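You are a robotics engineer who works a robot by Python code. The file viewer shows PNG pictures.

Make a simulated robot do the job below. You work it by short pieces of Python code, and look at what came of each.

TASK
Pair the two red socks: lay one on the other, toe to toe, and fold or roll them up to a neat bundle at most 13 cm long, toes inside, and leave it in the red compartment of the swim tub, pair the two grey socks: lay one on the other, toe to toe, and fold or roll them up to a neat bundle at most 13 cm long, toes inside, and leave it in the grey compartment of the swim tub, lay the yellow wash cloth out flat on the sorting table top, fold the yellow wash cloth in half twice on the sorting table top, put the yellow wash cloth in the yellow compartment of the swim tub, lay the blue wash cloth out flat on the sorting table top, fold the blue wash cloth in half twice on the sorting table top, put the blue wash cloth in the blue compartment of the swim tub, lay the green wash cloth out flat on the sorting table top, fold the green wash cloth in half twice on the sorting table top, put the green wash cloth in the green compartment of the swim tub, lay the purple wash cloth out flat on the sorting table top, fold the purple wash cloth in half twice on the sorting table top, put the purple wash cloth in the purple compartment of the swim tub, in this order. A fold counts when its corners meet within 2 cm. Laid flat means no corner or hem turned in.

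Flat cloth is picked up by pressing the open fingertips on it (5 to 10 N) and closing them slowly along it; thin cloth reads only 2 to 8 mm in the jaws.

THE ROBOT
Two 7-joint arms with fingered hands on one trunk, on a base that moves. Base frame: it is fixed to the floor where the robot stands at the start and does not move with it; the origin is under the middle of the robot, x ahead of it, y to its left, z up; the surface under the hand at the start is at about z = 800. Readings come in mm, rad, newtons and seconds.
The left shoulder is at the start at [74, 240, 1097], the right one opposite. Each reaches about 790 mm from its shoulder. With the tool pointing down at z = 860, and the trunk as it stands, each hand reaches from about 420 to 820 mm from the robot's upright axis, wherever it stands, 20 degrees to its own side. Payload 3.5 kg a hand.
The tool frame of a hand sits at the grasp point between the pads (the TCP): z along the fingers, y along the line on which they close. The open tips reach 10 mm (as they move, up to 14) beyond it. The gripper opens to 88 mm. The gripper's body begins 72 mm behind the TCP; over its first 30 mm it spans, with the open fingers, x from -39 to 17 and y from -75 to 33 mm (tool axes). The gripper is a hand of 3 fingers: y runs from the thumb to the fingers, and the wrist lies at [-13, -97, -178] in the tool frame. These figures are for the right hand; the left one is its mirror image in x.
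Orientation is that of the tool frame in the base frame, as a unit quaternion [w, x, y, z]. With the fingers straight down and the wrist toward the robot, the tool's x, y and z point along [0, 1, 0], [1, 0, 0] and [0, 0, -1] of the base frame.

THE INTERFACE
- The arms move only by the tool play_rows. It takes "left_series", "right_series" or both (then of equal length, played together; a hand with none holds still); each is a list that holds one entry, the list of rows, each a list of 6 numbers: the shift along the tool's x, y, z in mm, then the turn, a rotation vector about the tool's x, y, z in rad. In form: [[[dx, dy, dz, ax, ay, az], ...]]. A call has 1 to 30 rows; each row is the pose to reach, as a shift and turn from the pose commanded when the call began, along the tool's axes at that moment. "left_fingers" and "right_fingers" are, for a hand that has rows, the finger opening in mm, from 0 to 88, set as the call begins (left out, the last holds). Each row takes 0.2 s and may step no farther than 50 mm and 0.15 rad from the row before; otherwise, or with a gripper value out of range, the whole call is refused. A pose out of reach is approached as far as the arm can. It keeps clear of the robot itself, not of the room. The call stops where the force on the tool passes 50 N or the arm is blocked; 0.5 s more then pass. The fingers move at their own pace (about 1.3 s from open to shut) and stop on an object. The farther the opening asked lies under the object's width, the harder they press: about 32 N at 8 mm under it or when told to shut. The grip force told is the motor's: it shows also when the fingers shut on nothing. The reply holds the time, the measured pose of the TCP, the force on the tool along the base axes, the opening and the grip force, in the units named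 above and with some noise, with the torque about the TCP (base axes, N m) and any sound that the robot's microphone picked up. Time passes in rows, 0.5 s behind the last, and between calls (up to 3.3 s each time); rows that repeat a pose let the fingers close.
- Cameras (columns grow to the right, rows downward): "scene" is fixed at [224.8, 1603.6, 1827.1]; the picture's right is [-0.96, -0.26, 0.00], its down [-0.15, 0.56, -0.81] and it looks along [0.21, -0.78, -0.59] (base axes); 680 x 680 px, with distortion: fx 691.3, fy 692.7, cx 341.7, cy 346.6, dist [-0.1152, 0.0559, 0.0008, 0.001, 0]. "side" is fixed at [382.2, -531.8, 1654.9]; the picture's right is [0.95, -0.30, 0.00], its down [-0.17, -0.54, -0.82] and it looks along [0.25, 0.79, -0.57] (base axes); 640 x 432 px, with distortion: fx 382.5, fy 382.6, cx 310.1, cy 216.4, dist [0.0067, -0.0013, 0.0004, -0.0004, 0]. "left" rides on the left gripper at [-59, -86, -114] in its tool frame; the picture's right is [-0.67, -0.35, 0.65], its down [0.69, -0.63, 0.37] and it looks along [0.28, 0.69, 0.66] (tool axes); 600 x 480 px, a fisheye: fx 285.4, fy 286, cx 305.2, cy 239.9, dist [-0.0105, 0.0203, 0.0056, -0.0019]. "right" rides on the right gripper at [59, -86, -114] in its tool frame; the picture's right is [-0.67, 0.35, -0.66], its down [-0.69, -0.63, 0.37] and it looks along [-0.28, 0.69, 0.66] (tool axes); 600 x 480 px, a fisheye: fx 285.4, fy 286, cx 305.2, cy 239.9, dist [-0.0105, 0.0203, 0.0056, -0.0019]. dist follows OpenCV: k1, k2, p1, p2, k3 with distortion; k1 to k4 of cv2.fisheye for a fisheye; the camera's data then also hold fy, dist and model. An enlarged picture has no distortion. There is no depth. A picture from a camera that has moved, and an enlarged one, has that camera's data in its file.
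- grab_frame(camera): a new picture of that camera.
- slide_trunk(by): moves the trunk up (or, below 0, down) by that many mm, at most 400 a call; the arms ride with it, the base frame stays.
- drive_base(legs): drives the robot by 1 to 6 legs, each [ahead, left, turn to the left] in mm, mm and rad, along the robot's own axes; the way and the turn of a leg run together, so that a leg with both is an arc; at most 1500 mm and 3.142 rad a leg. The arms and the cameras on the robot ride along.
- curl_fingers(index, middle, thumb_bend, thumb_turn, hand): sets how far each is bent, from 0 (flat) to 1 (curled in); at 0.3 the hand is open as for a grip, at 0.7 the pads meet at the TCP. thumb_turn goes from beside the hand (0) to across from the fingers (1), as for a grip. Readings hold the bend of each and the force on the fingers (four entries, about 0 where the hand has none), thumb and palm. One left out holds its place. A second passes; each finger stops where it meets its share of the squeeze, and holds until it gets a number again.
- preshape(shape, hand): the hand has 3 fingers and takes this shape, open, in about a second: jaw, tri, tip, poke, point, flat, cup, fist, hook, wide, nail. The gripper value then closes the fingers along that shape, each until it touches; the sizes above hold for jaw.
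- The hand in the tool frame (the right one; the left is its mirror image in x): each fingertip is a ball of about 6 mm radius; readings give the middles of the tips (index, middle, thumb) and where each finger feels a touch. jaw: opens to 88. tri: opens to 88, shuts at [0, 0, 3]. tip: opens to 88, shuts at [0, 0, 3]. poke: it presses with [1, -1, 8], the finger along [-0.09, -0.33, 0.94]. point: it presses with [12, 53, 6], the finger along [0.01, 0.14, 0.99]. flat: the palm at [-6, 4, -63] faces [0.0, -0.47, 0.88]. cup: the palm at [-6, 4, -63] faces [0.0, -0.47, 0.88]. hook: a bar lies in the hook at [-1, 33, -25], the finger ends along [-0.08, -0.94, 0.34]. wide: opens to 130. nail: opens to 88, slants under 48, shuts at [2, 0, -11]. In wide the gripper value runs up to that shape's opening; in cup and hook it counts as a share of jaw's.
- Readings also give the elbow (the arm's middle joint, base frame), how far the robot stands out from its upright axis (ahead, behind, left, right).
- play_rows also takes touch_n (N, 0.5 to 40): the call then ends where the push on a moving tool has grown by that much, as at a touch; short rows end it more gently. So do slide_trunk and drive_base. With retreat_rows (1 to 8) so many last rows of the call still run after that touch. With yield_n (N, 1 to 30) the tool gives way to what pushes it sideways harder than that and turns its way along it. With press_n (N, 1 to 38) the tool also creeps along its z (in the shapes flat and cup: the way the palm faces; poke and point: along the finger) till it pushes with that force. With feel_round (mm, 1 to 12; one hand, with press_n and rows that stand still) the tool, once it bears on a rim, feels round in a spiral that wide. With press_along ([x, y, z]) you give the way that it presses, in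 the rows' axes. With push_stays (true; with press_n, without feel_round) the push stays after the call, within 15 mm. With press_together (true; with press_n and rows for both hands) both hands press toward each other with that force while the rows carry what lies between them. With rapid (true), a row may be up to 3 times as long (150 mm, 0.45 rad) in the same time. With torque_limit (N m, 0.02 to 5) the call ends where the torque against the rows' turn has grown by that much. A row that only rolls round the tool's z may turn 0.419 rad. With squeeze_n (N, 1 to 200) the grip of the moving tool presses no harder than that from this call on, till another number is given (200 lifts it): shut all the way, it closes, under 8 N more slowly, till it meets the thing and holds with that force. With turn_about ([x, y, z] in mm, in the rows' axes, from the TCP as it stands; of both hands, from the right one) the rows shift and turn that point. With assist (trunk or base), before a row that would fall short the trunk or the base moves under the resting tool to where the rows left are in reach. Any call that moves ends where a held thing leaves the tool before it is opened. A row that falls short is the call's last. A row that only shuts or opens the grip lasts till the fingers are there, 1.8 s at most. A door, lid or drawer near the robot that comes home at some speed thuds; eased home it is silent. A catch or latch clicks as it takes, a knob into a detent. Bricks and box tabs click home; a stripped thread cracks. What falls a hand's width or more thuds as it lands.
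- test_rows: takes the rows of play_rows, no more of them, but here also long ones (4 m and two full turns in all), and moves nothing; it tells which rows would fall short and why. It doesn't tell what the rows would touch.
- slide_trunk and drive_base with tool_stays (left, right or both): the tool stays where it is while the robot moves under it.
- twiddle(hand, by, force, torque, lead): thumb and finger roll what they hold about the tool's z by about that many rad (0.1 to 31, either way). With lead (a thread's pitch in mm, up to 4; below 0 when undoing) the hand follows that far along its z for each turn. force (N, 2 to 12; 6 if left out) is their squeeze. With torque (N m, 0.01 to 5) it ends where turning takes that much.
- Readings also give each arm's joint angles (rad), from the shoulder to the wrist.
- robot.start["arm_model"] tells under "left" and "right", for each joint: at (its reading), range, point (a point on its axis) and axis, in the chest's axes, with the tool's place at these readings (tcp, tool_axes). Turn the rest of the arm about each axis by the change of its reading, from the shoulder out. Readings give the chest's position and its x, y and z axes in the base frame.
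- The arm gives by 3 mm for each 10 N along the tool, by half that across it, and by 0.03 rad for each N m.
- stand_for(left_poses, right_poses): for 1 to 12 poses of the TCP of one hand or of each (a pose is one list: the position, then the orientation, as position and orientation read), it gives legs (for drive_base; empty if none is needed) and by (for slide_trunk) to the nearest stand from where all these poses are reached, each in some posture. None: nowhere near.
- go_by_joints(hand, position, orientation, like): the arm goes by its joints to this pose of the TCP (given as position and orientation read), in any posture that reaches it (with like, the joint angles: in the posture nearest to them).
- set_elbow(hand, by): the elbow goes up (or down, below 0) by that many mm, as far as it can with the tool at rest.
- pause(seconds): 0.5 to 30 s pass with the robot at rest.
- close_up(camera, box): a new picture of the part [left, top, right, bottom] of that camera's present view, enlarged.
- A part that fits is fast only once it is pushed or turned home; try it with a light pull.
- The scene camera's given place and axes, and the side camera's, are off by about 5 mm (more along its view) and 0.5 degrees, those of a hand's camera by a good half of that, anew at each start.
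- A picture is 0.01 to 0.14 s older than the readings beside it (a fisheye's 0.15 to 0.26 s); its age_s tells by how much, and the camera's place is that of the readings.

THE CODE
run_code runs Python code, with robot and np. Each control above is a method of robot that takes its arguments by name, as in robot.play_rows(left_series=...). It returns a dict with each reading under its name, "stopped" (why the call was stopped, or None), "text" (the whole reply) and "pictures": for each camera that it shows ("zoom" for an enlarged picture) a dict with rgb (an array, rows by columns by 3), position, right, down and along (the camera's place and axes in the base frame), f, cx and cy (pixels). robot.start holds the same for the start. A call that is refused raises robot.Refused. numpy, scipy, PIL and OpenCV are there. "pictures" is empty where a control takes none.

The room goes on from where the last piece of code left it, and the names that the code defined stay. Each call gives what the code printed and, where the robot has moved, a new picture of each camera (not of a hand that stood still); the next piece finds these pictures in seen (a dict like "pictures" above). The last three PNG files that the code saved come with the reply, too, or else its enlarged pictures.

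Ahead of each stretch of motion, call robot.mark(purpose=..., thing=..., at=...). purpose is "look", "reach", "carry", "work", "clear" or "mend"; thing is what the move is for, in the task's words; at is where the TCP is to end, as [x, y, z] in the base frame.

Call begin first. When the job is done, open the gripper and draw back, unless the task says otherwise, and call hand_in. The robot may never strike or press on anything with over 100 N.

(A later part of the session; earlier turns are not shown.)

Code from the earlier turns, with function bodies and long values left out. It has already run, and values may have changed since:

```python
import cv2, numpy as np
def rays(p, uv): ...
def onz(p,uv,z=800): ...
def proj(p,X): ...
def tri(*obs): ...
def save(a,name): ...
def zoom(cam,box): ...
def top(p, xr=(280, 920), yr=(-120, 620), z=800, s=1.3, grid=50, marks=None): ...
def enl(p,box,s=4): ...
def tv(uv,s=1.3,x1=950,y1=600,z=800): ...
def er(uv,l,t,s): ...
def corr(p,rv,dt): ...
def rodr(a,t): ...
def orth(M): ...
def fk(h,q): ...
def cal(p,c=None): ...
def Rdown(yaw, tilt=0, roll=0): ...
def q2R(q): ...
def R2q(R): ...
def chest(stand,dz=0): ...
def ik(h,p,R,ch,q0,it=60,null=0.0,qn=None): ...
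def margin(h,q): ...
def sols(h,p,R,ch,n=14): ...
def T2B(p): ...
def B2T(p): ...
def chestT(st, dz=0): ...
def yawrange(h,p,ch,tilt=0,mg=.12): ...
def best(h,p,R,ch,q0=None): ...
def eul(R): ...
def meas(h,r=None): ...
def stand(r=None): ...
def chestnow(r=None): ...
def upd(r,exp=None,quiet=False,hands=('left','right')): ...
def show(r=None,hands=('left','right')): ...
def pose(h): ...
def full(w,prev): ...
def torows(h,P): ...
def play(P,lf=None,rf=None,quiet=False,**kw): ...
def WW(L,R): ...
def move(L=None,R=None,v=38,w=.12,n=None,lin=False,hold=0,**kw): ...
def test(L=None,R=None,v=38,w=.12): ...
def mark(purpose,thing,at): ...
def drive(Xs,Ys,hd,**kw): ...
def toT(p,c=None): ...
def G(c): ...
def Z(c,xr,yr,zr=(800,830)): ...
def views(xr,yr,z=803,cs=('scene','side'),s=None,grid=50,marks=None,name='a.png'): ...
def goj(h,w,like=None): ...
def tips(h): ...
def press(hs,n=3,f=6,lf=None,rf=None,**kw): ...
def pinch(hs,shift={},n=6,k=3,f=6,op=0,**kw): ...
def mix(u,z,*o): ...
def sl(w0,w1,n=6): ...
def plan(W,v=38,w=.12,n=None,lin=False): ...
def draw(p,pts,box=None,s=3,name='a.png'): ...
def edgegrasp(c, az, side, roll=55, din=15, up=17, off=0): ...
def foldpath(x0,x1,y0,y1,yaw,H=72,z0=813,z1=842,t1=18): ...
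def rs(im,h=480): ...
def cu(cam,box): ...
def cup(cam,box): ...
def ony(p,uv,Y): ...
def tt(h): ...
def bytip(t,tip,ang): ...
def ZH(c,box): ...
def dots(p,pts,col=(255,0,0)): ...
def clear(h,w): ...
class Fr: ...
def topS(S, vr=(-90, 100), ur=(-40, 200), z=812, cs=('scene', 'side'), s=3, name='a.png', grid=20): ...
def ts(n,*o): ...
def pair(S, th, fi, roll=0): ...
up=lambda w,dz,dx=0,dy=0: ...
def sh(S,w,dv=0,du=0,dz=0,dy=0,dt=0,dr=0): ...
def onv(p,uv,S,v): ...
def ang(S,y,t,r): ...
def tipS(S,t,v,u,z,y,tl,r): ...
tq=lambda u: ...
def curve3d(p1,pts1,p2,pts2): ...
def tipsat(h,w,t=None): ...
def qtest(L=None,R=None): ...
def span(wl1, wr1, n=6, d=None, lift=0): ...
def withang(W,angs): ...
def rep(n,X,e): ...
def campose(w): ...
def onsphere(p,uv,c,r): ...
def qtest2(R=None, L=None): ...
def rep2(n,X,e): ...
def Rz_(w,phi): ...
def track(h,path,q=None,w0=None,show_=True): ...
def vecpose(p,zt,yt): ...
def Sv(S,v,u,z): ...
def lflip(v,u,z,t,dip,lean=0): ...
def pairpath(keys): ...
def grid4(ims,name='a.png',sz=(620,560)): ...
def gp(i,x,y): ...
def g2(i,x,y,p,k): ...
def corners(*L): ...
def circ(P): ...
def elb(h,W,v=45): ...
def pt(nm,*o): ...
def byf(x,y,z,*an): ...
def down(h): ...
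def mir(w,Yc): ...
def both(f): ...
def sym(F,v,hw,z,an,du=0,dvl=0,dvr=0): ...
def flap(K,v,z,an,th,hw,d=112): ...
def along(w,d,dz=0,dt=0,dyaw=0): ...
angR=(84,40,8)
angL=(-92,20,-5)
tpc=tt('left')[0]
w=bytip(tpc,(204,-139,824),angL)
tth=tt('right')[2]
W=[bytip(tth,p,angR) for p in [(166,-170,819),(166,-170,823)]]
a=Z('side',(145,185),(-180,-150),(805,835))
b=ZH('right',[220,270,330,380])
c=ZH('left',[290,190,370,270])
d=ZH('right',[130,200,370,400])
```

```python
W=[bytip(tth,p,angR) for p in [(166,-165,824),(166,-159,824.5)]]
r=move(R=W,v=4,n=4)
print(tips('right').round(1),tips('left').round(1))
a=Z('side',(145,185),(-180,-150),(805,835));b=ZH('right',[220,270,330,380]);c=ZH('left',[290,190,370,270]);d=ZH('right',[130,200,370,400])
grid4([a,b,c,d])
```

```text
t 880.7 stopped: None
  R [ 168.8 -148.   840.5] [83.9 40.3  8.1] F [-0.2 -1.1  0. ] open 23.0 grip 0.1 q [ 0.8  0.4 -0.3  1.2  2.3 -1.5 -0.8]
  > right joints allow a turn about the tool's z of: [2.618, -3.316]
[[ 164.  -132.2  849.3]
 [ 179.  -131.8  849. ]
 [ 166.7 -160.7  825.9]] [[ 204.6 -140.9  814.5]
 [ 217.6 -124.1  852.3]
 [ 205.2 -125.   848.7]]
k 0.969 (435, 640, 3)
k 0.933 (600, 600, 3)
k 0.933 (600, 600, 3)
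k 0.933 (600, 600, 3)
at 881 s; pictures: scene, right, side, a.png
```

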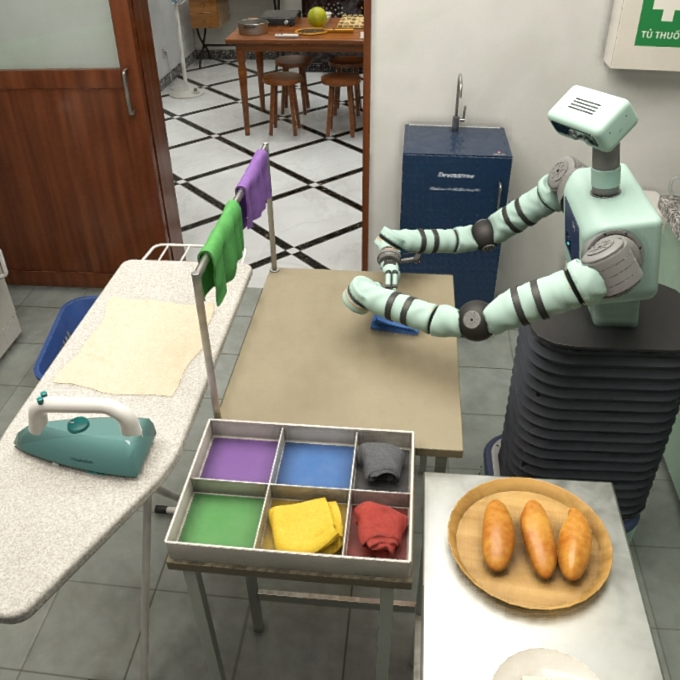

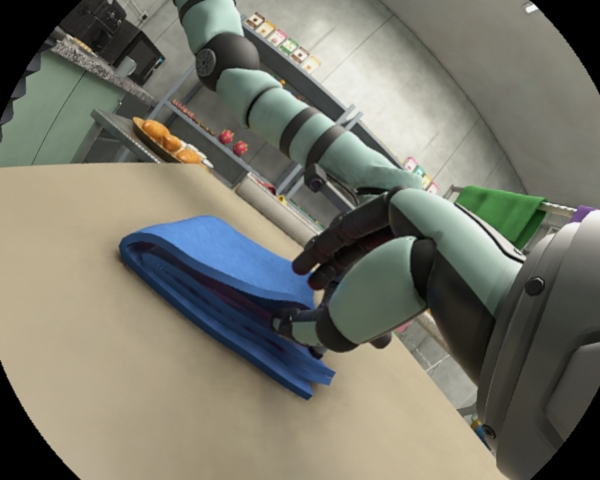

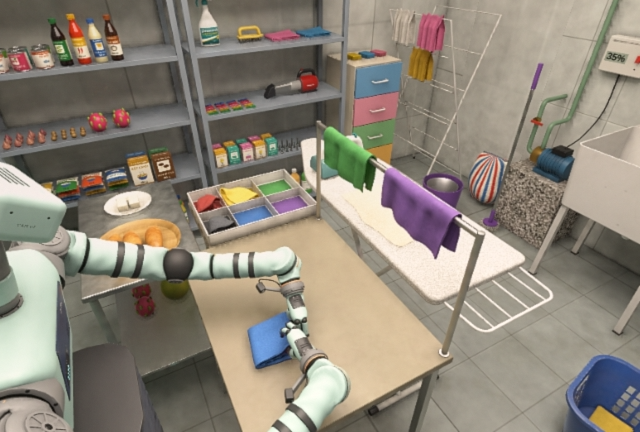

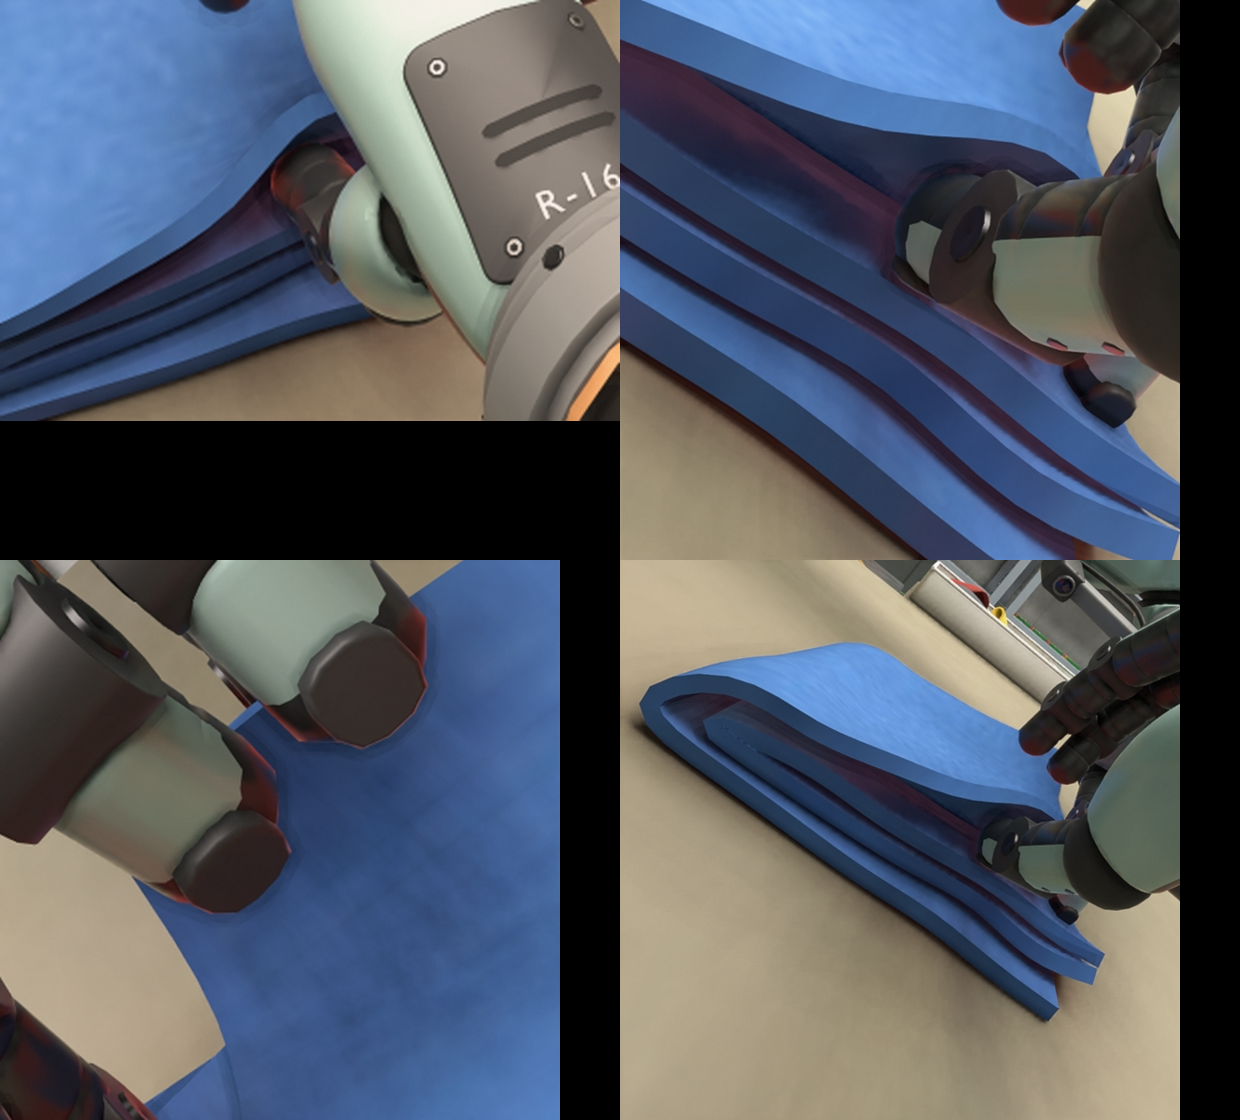

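```python
w=pose('right');w1=up(w,-2,0,-5)
r=move(R=[w1],n=4,lin=True,hold=3,rf=0)
print(tt('right'),tips('right').round(1),tips('left').round(1))
a=Z('side',(145,185),(-180,-150),(805,835));b=ZH('right',[220,260,330,370]);c=ZH('left',[280,190,380,290]);d=ZH('right',[130,200,370,400])
grid4([a,b,c,d])
```

```text
t 882.5 stopped: None
  R [ 167.9 -152.1  835.6] [83.9 40.3  8.1] F [-0.4  0.4  0.1] open 0.0 grip 31.8 q [ 0.8  0.4 -0.3  1.2  2.3 -1.5 -0.8]
  > right joints allow a turn about the tool's z of: [2.618, -3.316]
[[ 4.6  1.5  2.3]
 [-8.8 -0.4  2.3]
 [ 0.8 -7.3  3.1]] [[ 163.3 -149.4  835.3]
 [ 176.4 -151.1  832.7]
 [ 166.3 -155.6  828.6]] [[ 204.6 -140.9  814.5]
 [ 217.6 -124.1  852.3]
 [ 205.2 -125.   848.7]]
k 0.969 (435, 640, 3)
k 0.933 (600, 600, 3)
k 0.933 (600, 600, 3)
k 0.933 (600, 600, 3)
at 882 s; pictures: scene, right, side, a.png
```

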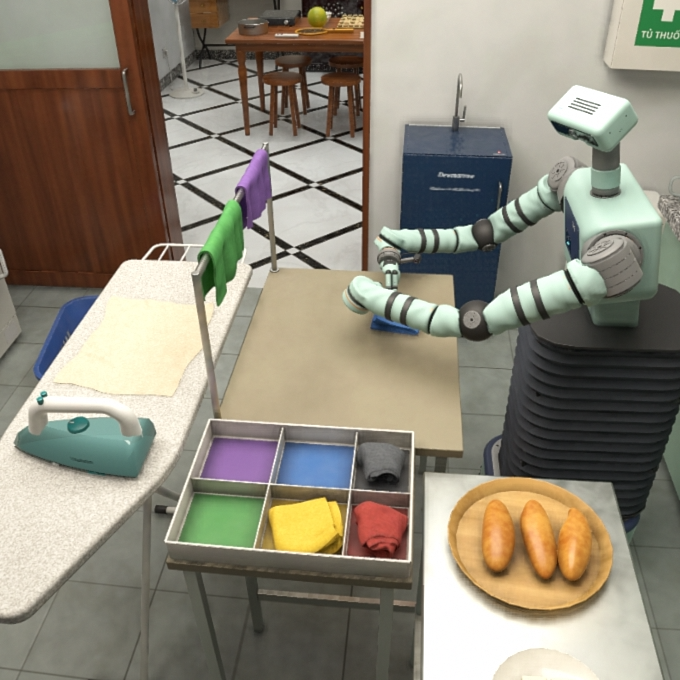

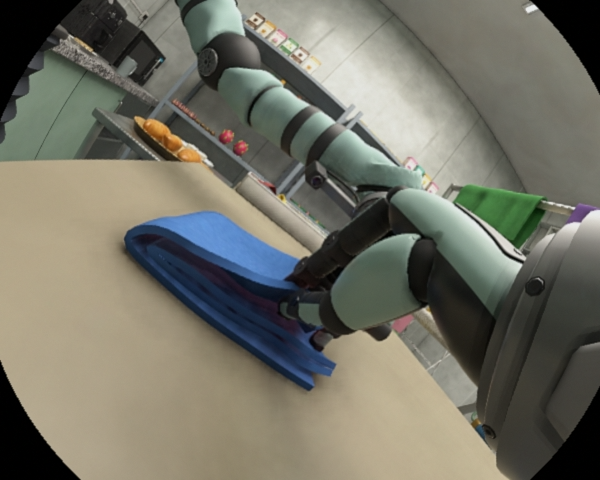

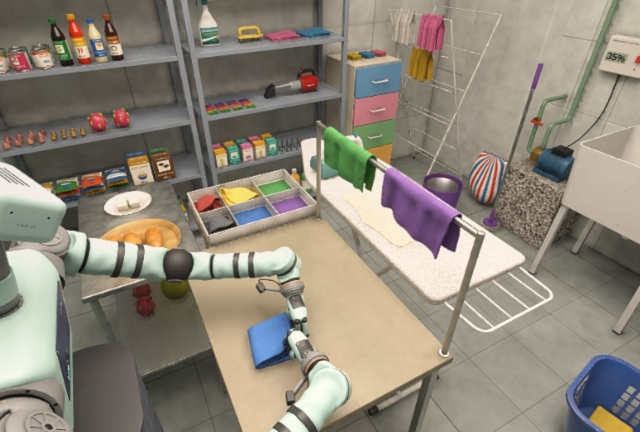

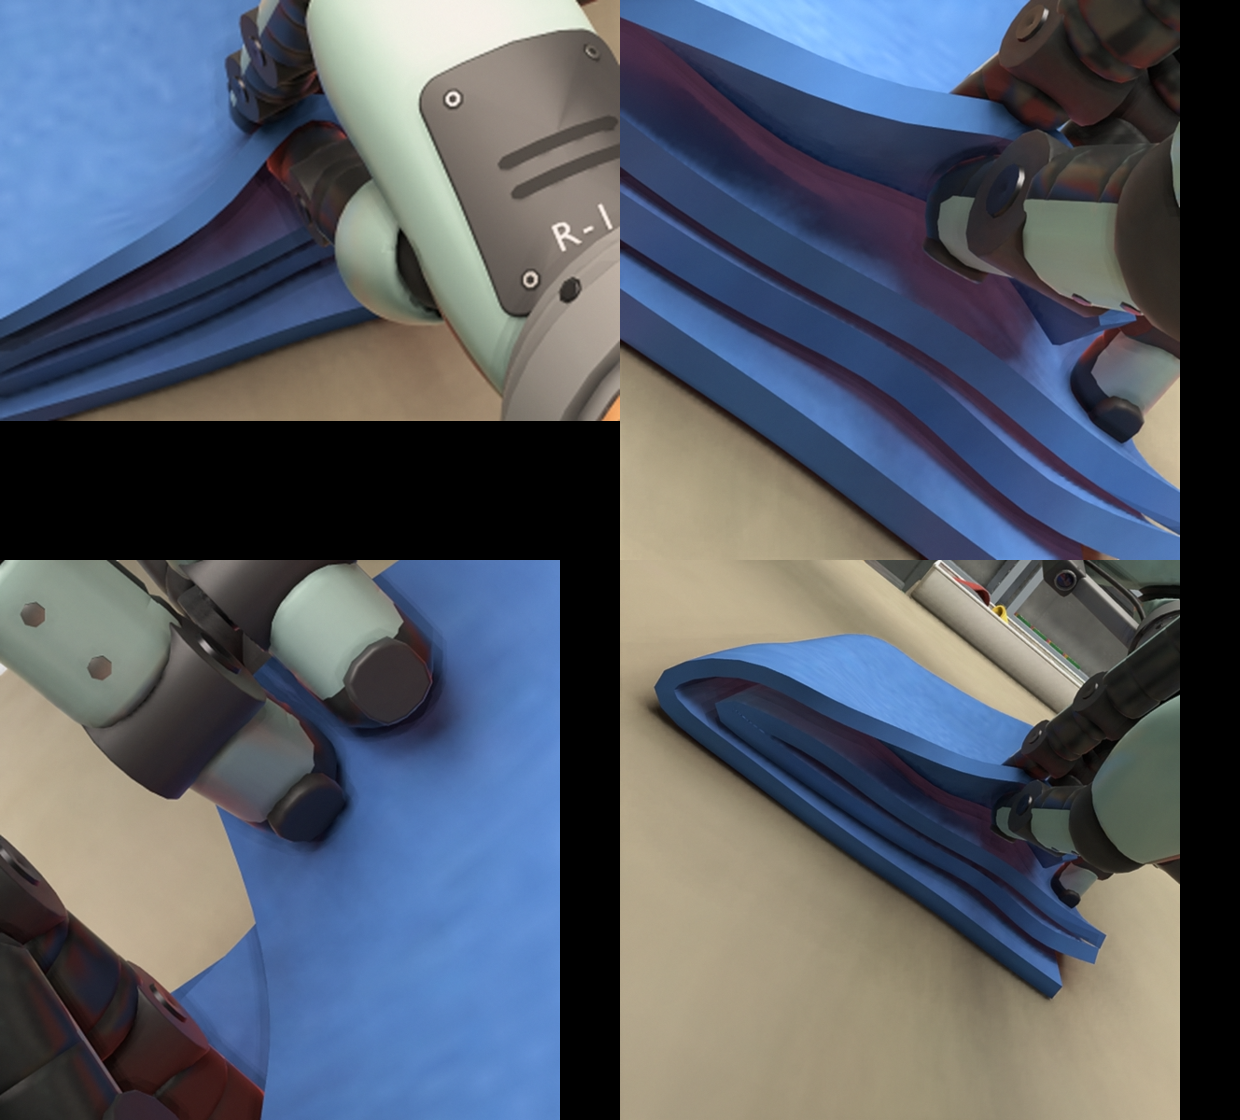

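```python
W=[(163,-152,850,86,40,-2),(160,-152,864,88,40,-10),(170,-154,858,90,40,-12),(177,-157,845,92,39,-9),(179,-159,835,92,38,-6)]
print(qtest(R=W),clear('right',W[1]),clear('right',W[-1]))
mark('mend','blue wash cloth',W[-1])
r=move(R=W,v=8)
print(tt('right'),tips('right').round(1),tips('left').round(1),r['left_ft_force'])
a=Z('side',(70,220),(-180,-100),(805,835));b=ZH('right',[220,260,330,370]);c=ZH('left',[260,170,420,330]);d=ZH('right',[110,170,370,430])
grid4([a,b,c,d])
```

```text
every row is in reach ('body low', array([ 127.2, -252.1,  867.8]), 'wrist', array([ 135.3, -339.7,  937.7]), 'cam', array([  77.6, -280.7,  886.9])) ('body low', array([ 158.1, -261.9,  843.9]), 'wrist', array([ 179.8, -345.3,  915.8]), 'cam', array([ 113.1, -295.2,  866.5]))
t 885.0 stopped: None
  R [ 180.3 -159.2  836.1] [92.  38.2 -5.7] F [-0.2  0.2  0.6] open 0.0 grip 32.4 q [ 0.8  0.4 -0.3  1.3  2.2 -1.5 -1. ]
  > right joints allow a turn about the tool's z of: [2.793, -3.142]
[[ 4.9  1.6  3.6]
 [-9.3 -1.   1.9]
 [ 0.8 -7.3  3.1]] [[ 175.6 -155.6  833.9]
 [ 189.7 -159.1  834.7]
 [ 179.9 -163.   829.1]] [[ 204.9 -132.5  814.8]
 [ 218.  -124.2  851.8]
 [ 205.6 -125.1  848.2]] [-0.3, -0.9, 2.8]
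k 0.969 (435, 640, 3)
k 0.933 (600, 600, 3)
k 0.933 (600, 600, 3)
k 0.933 (600, 600, 3)
at 885 s; pictures: scene, right, side, a.png
```

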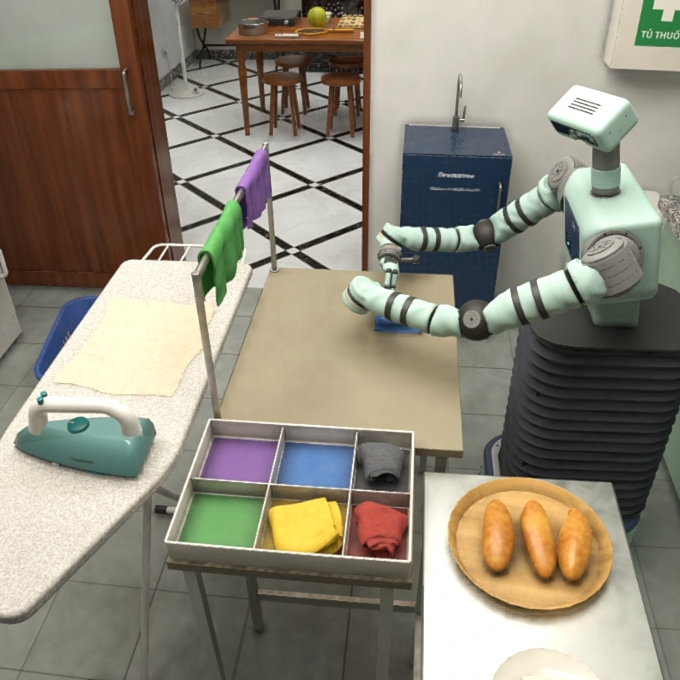

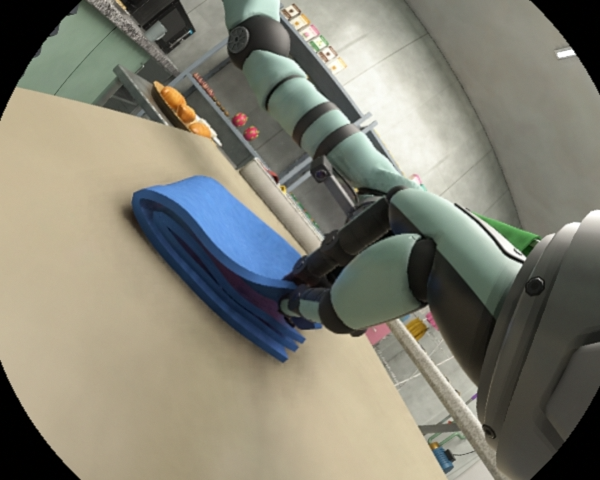

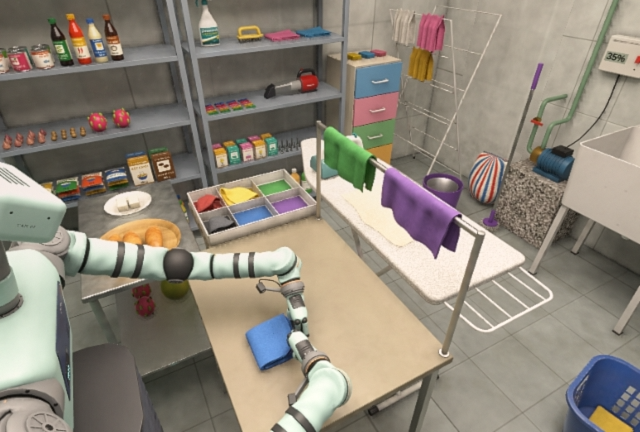

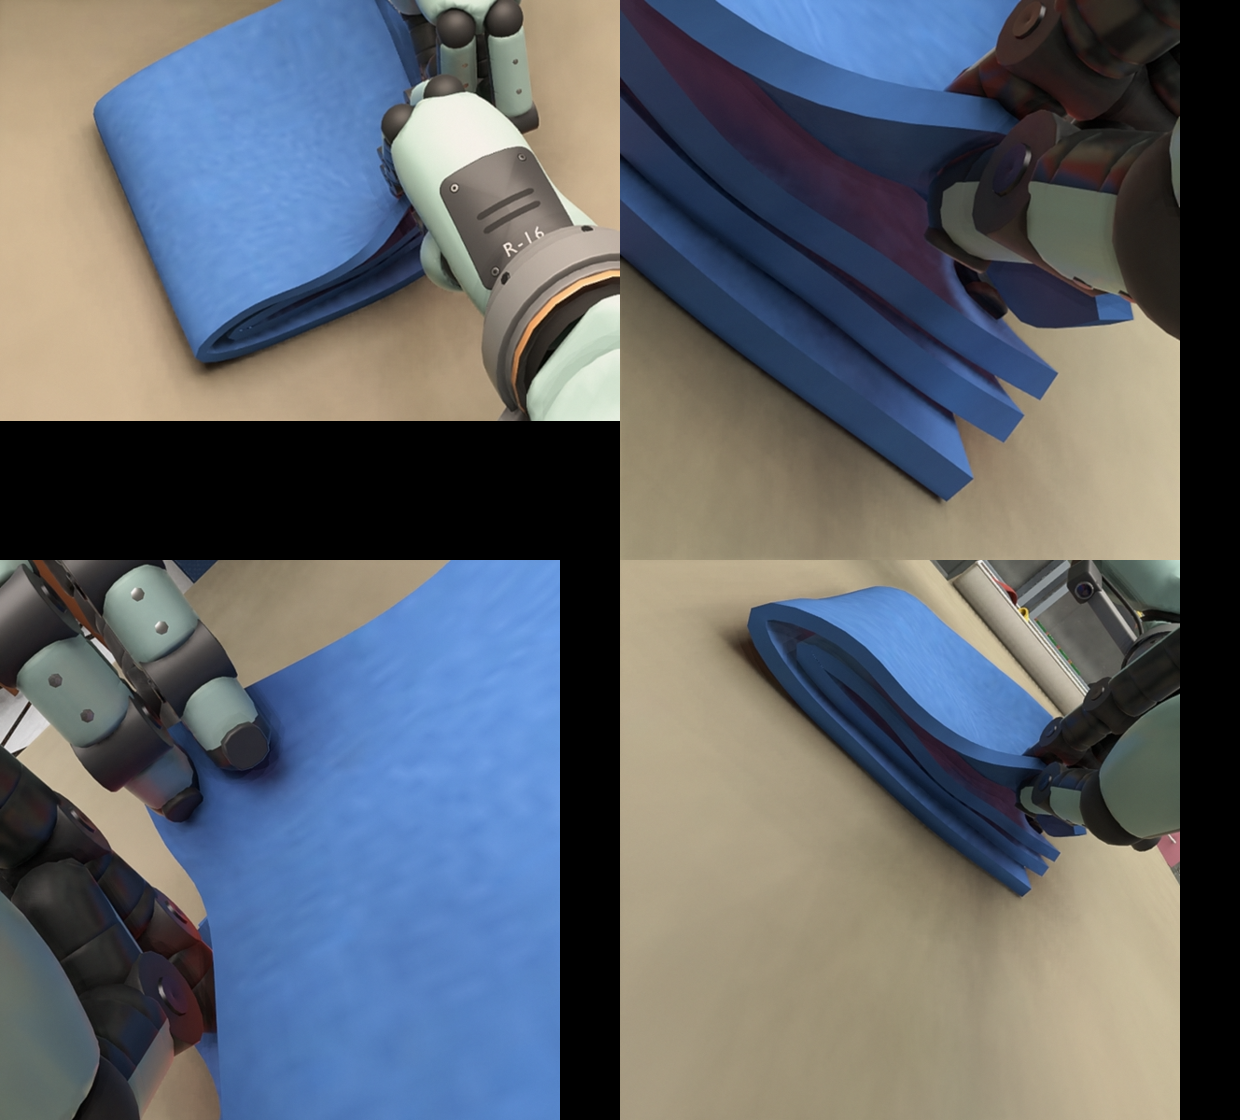

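```python
KS=[.969,.933,.933,.933]
print('T4 bottom',onz(*gp(1,947,500),800).round(1),'T4 top',onz(*gp(1,972,479),804.5).round(1))
for nm,uv,zs in [('T3',(1023,415),(809,811,813)),('T2',(1057,374),(814,816,818)),('T1',(1132,318),(822,826,830))]:
    print(nm,[onz(*gp(1,*uv),z).round(1) for z in zs])
pt('fold',gp(0,197,355),gp(3,752,608))
print([onz(*gp(0,*uv),802).round() for uv in [(260,343),(340,310),(415,280)]])
print('foldL',onz(*gp(0,95,108),812).round())
a=Z('scene',(120,240),(-200,-100),(790,850));b=Z('side',(150,230),(-190,-120),(790,850));c=ZH('left',[290,230,350,290])
grid4([a,b,c,d])
```

```text
T4 bottom [ 209.8 -164.   800. ] T4 top [ 209.1 -164.6  804.5]
T3 [array([ 216.7, -149.7,  809. ]), array([ 213.1, -154.8,  811. ]), array([ 209.6, -159.8,  813. ])]
T2 [array([ 219.6, -142.7,  814. ]), array([ 215.6, -148.5,  816. ]), array([ 211.6, -154.3,  818. ])]
T1 [array([ 234.4, -121.6,  822. ]), array([ 223.7, -137. ,  826. ]), array([ 212.9, -152.5,  830. ])]
fold [  85. -171.  811.] [0.1, 0.1]
[array([ 109., -171.,  802.]), array([ 139., -172.,  802.]), array([ 169., -174.,  802.])]
foldL [ 89. -54. 812.]
k 0.824 (680, 680, 3)
k 0.969 (435, 640, 3)
k 0.933 (600, 600, 3)
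k 0.933 (600, 600, 3)
at 885 s; pictures: a.png
```

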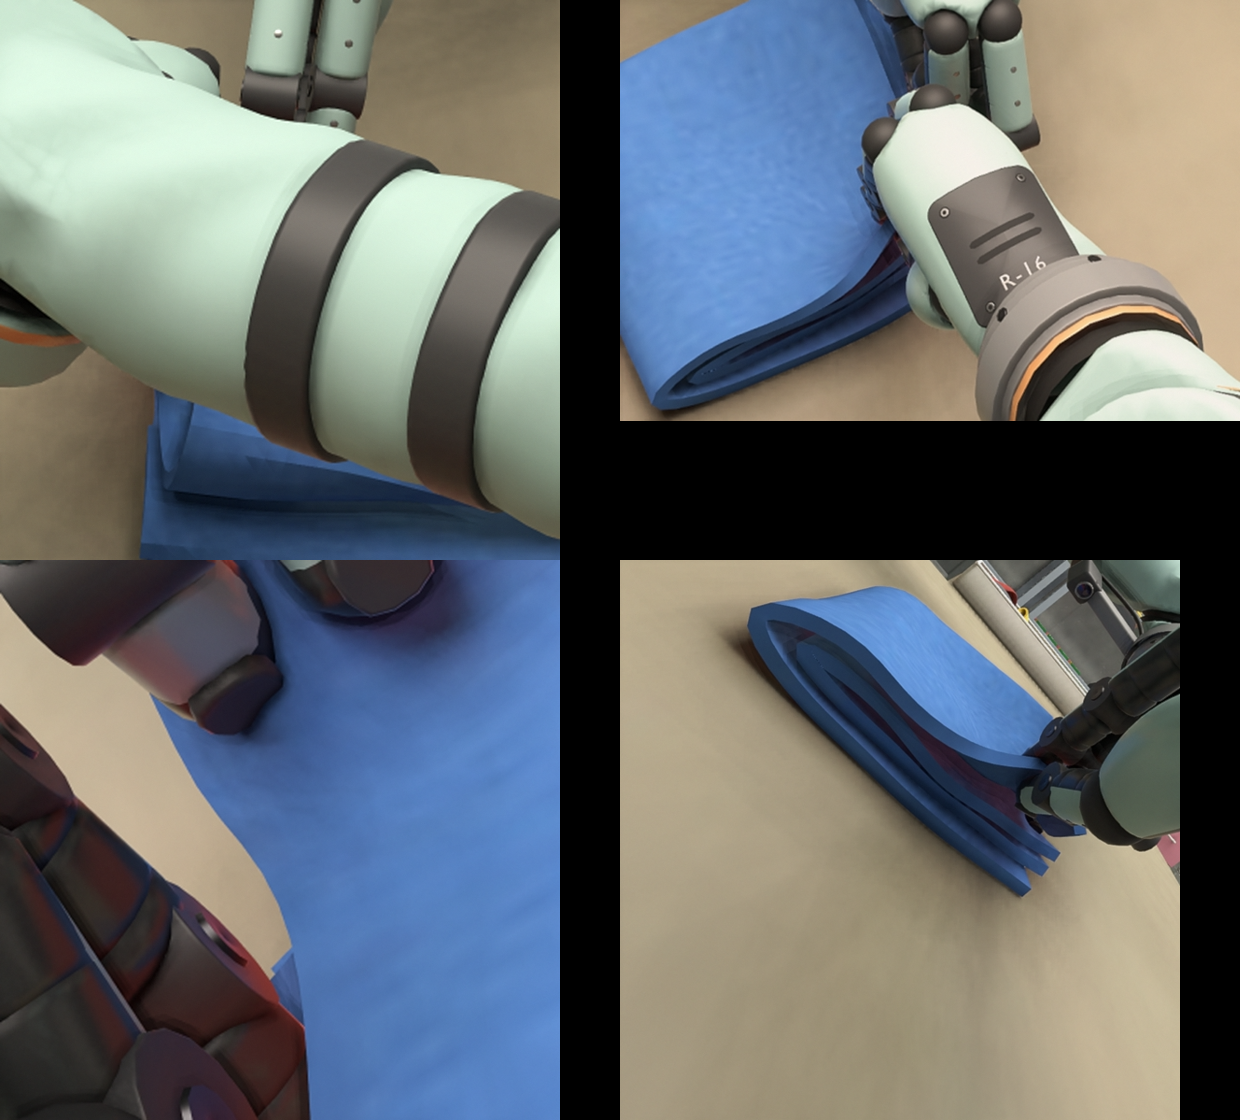

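```python
w=pose('right');w1=(181,-159,829,92,38,-3)
r=move(R=[w1],v=4,n=3,quiet=True)
mark('clear','blue wash cloth',up(w1,15,0,-45))
Pp=np.array([up(w1,2,0,0),up(w1,4,0,-1),up(w1,5,0,-5),up(w1,5,0,-12),up(w1,6,0,-21),up(w1,9,0,-32),up(w1,14,-2,-42),up(w1,18,-4,-48)])
r=play({'right':Pp},rf=18)
print(tips('right').round(1),tips('left').round(1),r['left_ft_force'])
a=Z('side',(70,220),(-180,-100),(805,835));b=Z('side',(170,230),(-185,-140),(800,830));c=ZH('left',[280,220,400,340]);d=ZH('right',[130,170,370,410])
grid4([a,b,c,d])
```

```text
t 888.3 stopped: None
  R [ 177.6 -207.6  847.8] [91.9 38.2 -2.8] F [ 0.3  0.4 -0.4] open 19.4 grip 0.0 q [ 0.8  0.5 -0.2  1.2  2.4 -1.6 -0.9]
  > right joints allow a turn about the tool's z of: [2.793, -3.142]
[[ 172.4 -193.9  854.9]
 [ 185.9 -194.3  854.7]
 [ 177.8 -218.9  836.6]] [[ 204.1 -133.7  815. ]
 [ 218.1 -124.1  851.4]
 [ 206.  -125.   848.8]] [0.7, -0.2, 4.8]
k 0.969 (435, 640, 3)
k 0.969 (435, 640, 3)
k 0.933 (600, 600, 3)
k 0.933 (600, 600, 3)
at 888 s; pictures: scene, right, side, a.png
```

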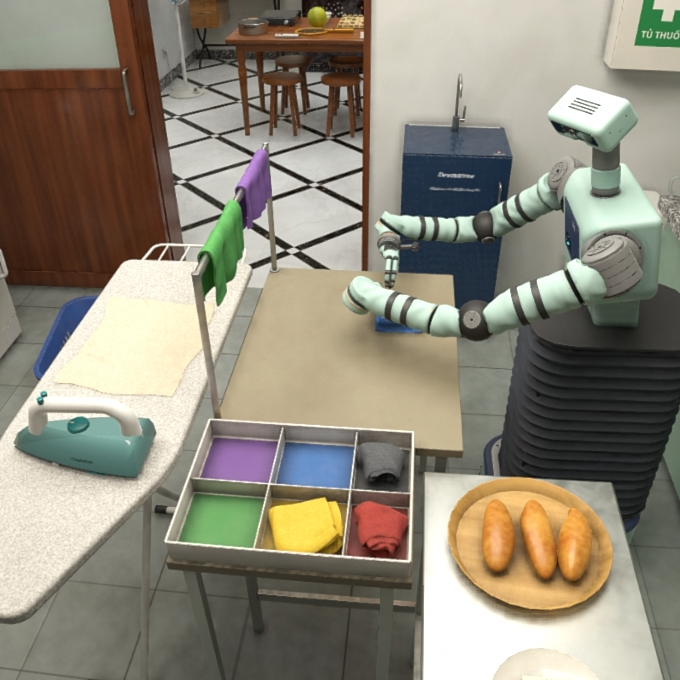

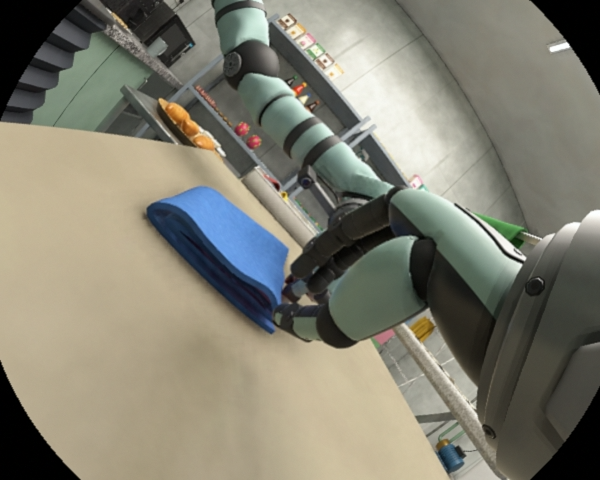

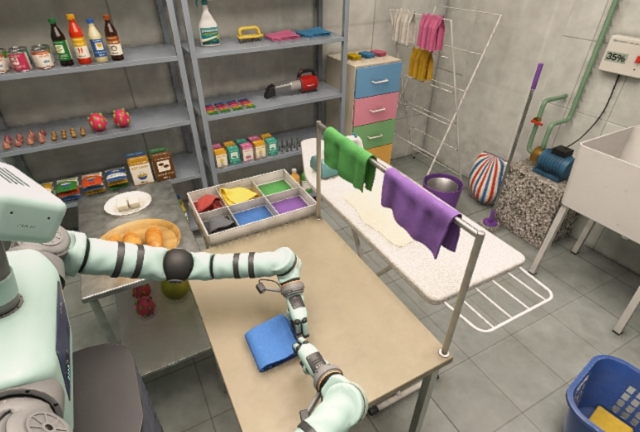

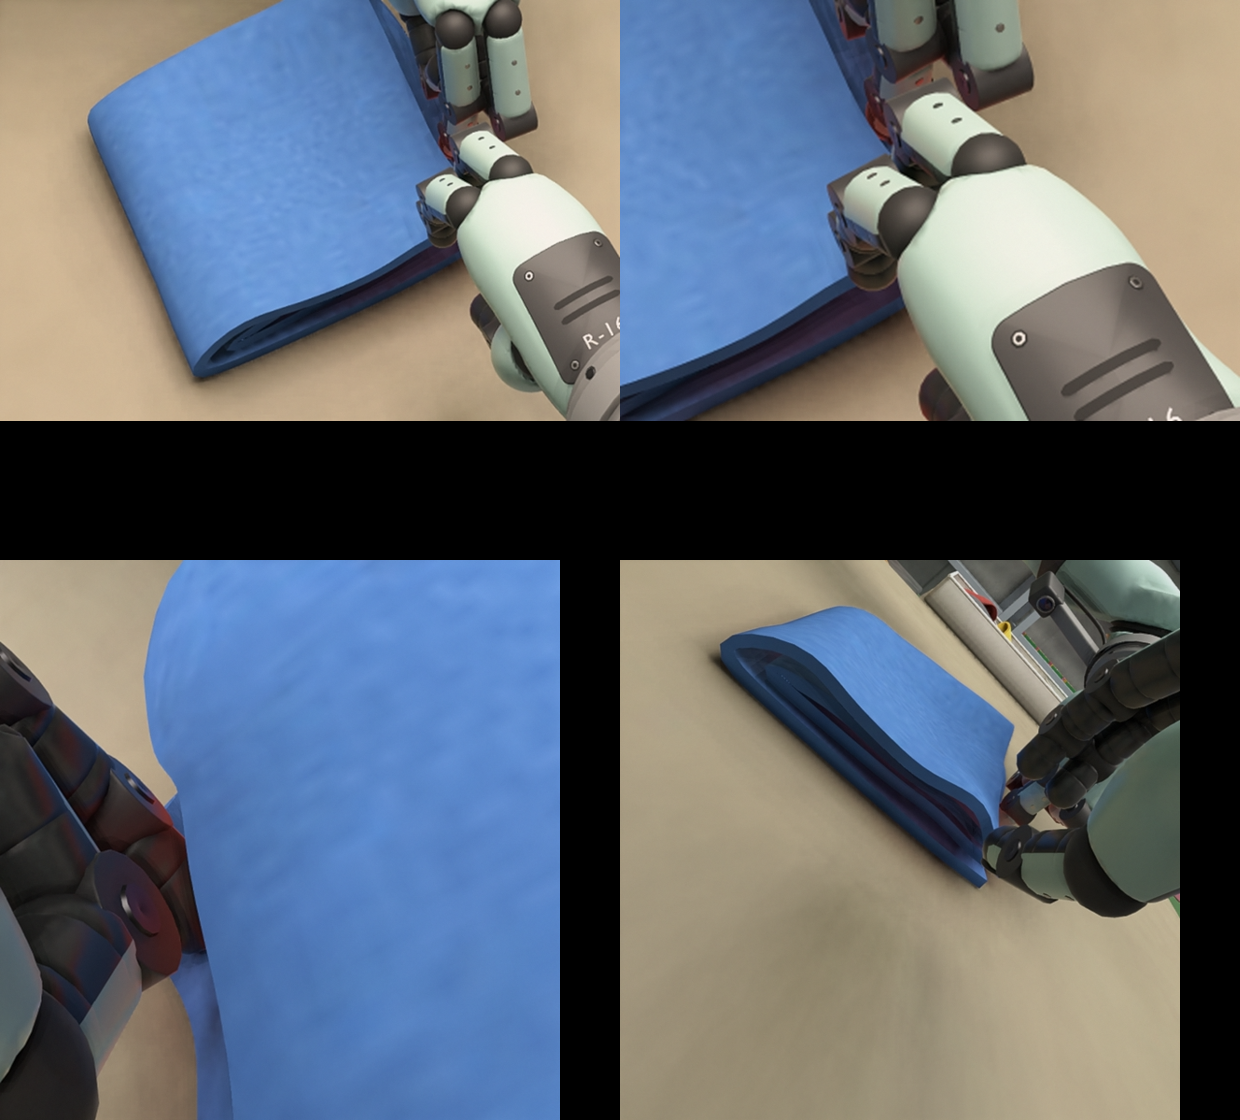

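```python
wl=pose('left');wr=pose('right')
WL=[up(wl,15,5,2),(212,-120,875,-88,16,0)];WR=[up(wr,12,0,-12),(190,-245,895,86,26,0)]
mark('clear','blue wash cloth',WL[-1])
r=move(L=WL,R=WR,v=18)
a=Z('side',(70,220),(-180,-100),(805,835));b=Z('side',(170,230),(-185,-140),(800,830));c=G('left');d=G('right')
u=proj(c,[203,-168,812]);c=ZH('left',[int(u[0]-50),int(u[1]-50),int(u[0]+50),int(u[1]+50)]);u=proj(d,[203,-168,812]);d=ZH('right',[int(u[0]-50),int(u[1]-50),int(u[0]+50),int(u[1]+50)])
grid4([a,b,c,d])
```

```text
t 890.8 stopped: None
  L [ 213.9 -119.1  872.9] [-87.9  16.2  -0. ] F [ 0.4 -0.9 -0.9] open 0.0 grip 0.0 q [ 1.1  0.3 -0.5  1.1  1.9 -1.5 -0.5]
  R [ 191.8 -244.1  895.5] [85.5 26.3  0.3] F [ 0.7 -0.   1.6] open 19.4 grip 0.1 q [ 0.9  0.7 -0.3  1.4  2.3 -1.6 -0.6]
  > left joints allow a turn about the tool's z of: [0.698, -2.793] | right joints allow a turn about the tool's z of: [2.618, -1.047]
k 0.969 (435, 640, 3)
k 0.969 (435, 640, 3)
k 0.933 (600, 600, 3)
k 0.933 (600, 600, 3)
at 891 s; pictures: scene, right, left, side, a.png
```

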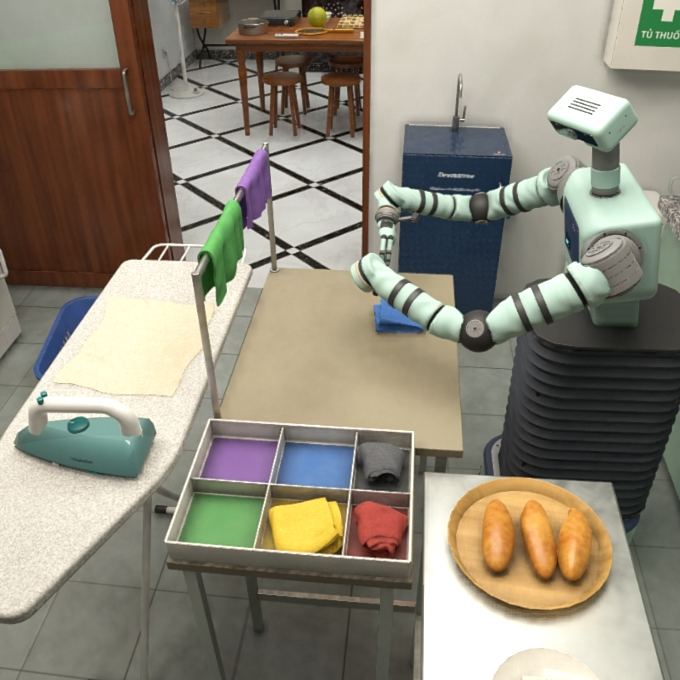

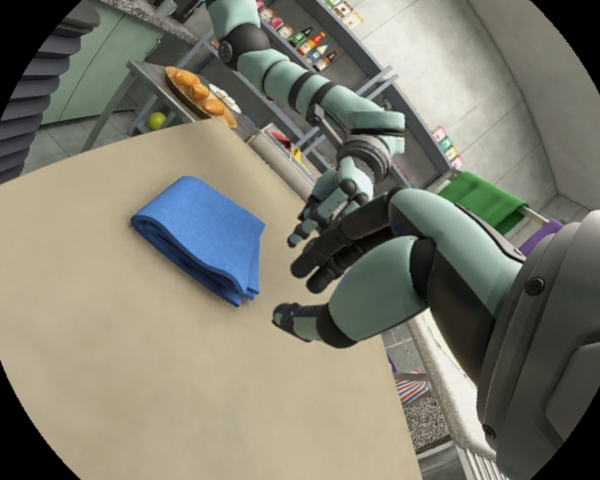

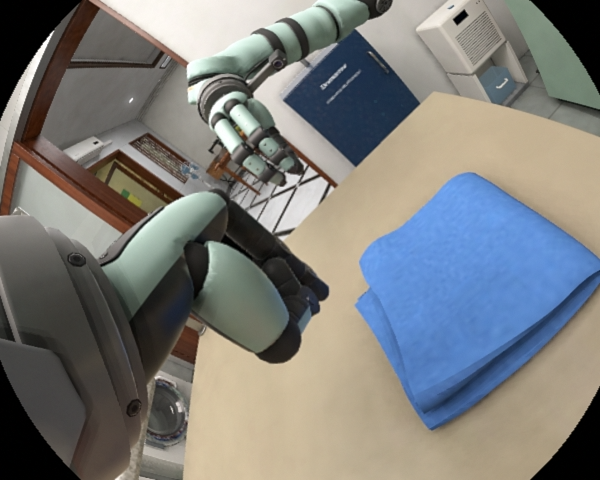

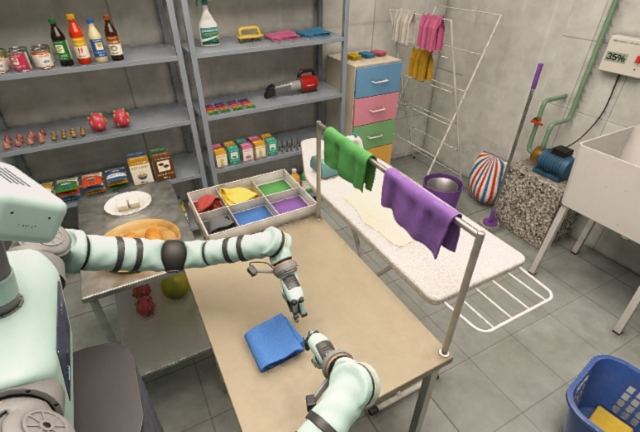

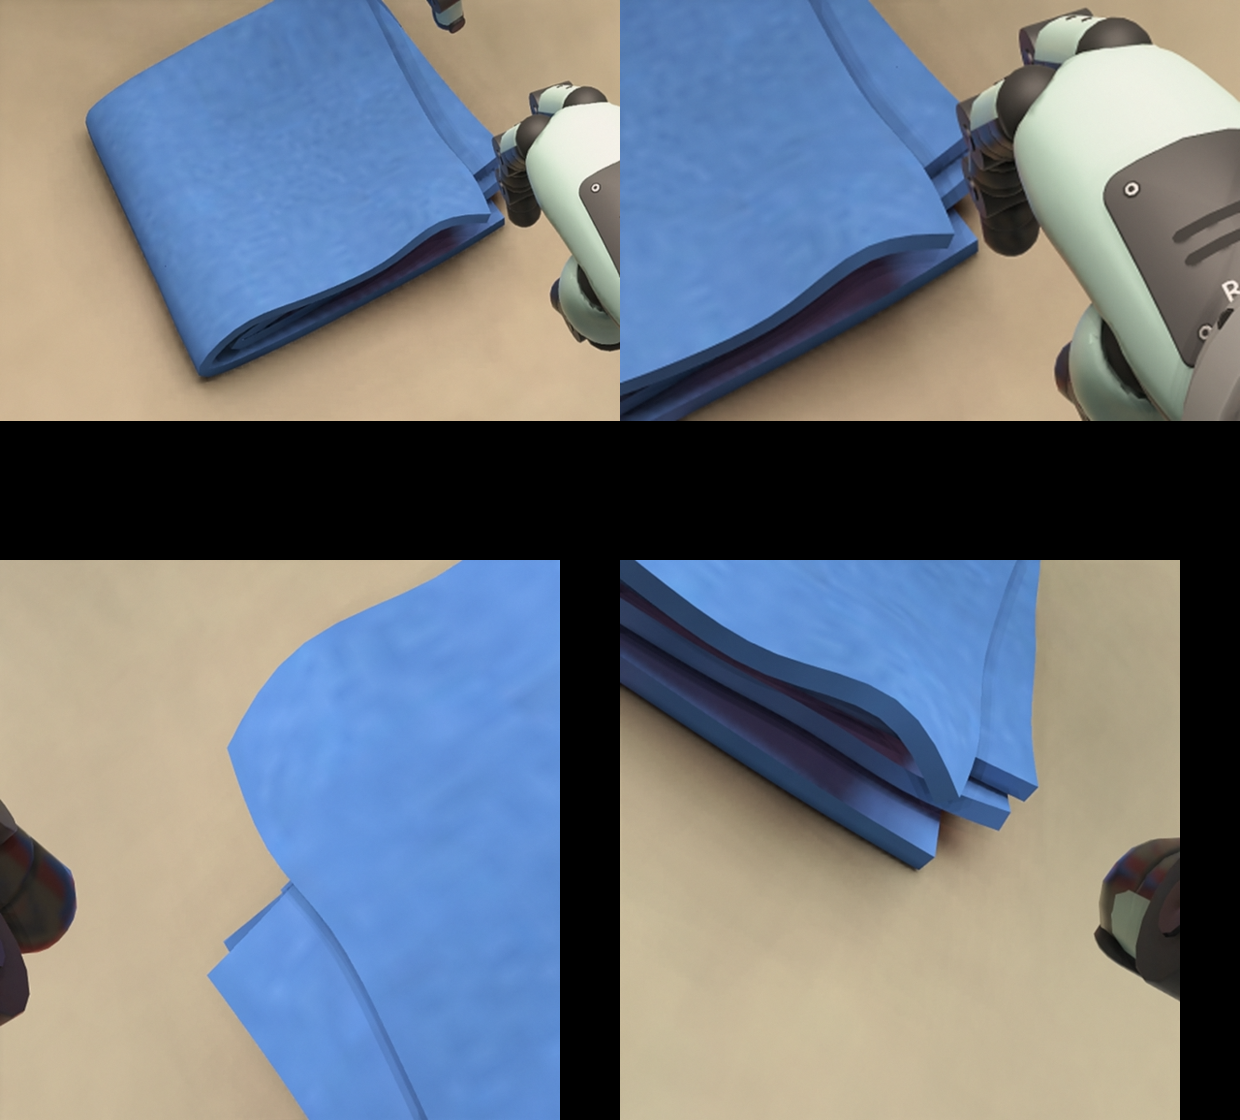

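```python
KS=[.969,.969,.933,.933]
P=corners([gp(1,951,235),gp(2,228,747),gp(3,958,797)],[gp(2,208,975),gp(3,1038,785)],[gp(2,225,942),gp(3,1010,811)],[gp(1,976,243),gp(3,935,856)])
pt('fold',gp(0,200,372),(G('right'),(132,218)))
```

```text
T1 [ 199.3 -174.5  823.3] [0.9, 1.2, 2.0]
T2 [ 219.6 -146.5  817.5] [1.6, 1.6]
T3 [ 217.  -153.3  813.6] [1.6, 1.6]
T4 [ 207.3 -170.9  809.6] [0.9, 0.9]
{'12': (35, 35), '13': (29, 28), '14': (16, 9), '23': (8, 7), '24': (28, 27), '34': (20, 20)}
fold [  85. -175.  807.] [1.1, 1.1]
at 891 s; pictures: none, as the robot has not moved
```

```python
a=Z('side',(70,230),(-185,-30),(800,835));b=Z('scene',(70,230),(-185,-30),(800,835));c=ZH('left',[340,160,600,440]);d=ZH('right',[120,160,280,320])
grid4([a,b,c,d])
```

```text
k 0.969 (435, 640, 3)
k 0.824 (680, 680, 3)
k 0.933 (600, 600, 3)
k 0.933 (600, 600, 3)
at 891 s; pictures: a.png
```

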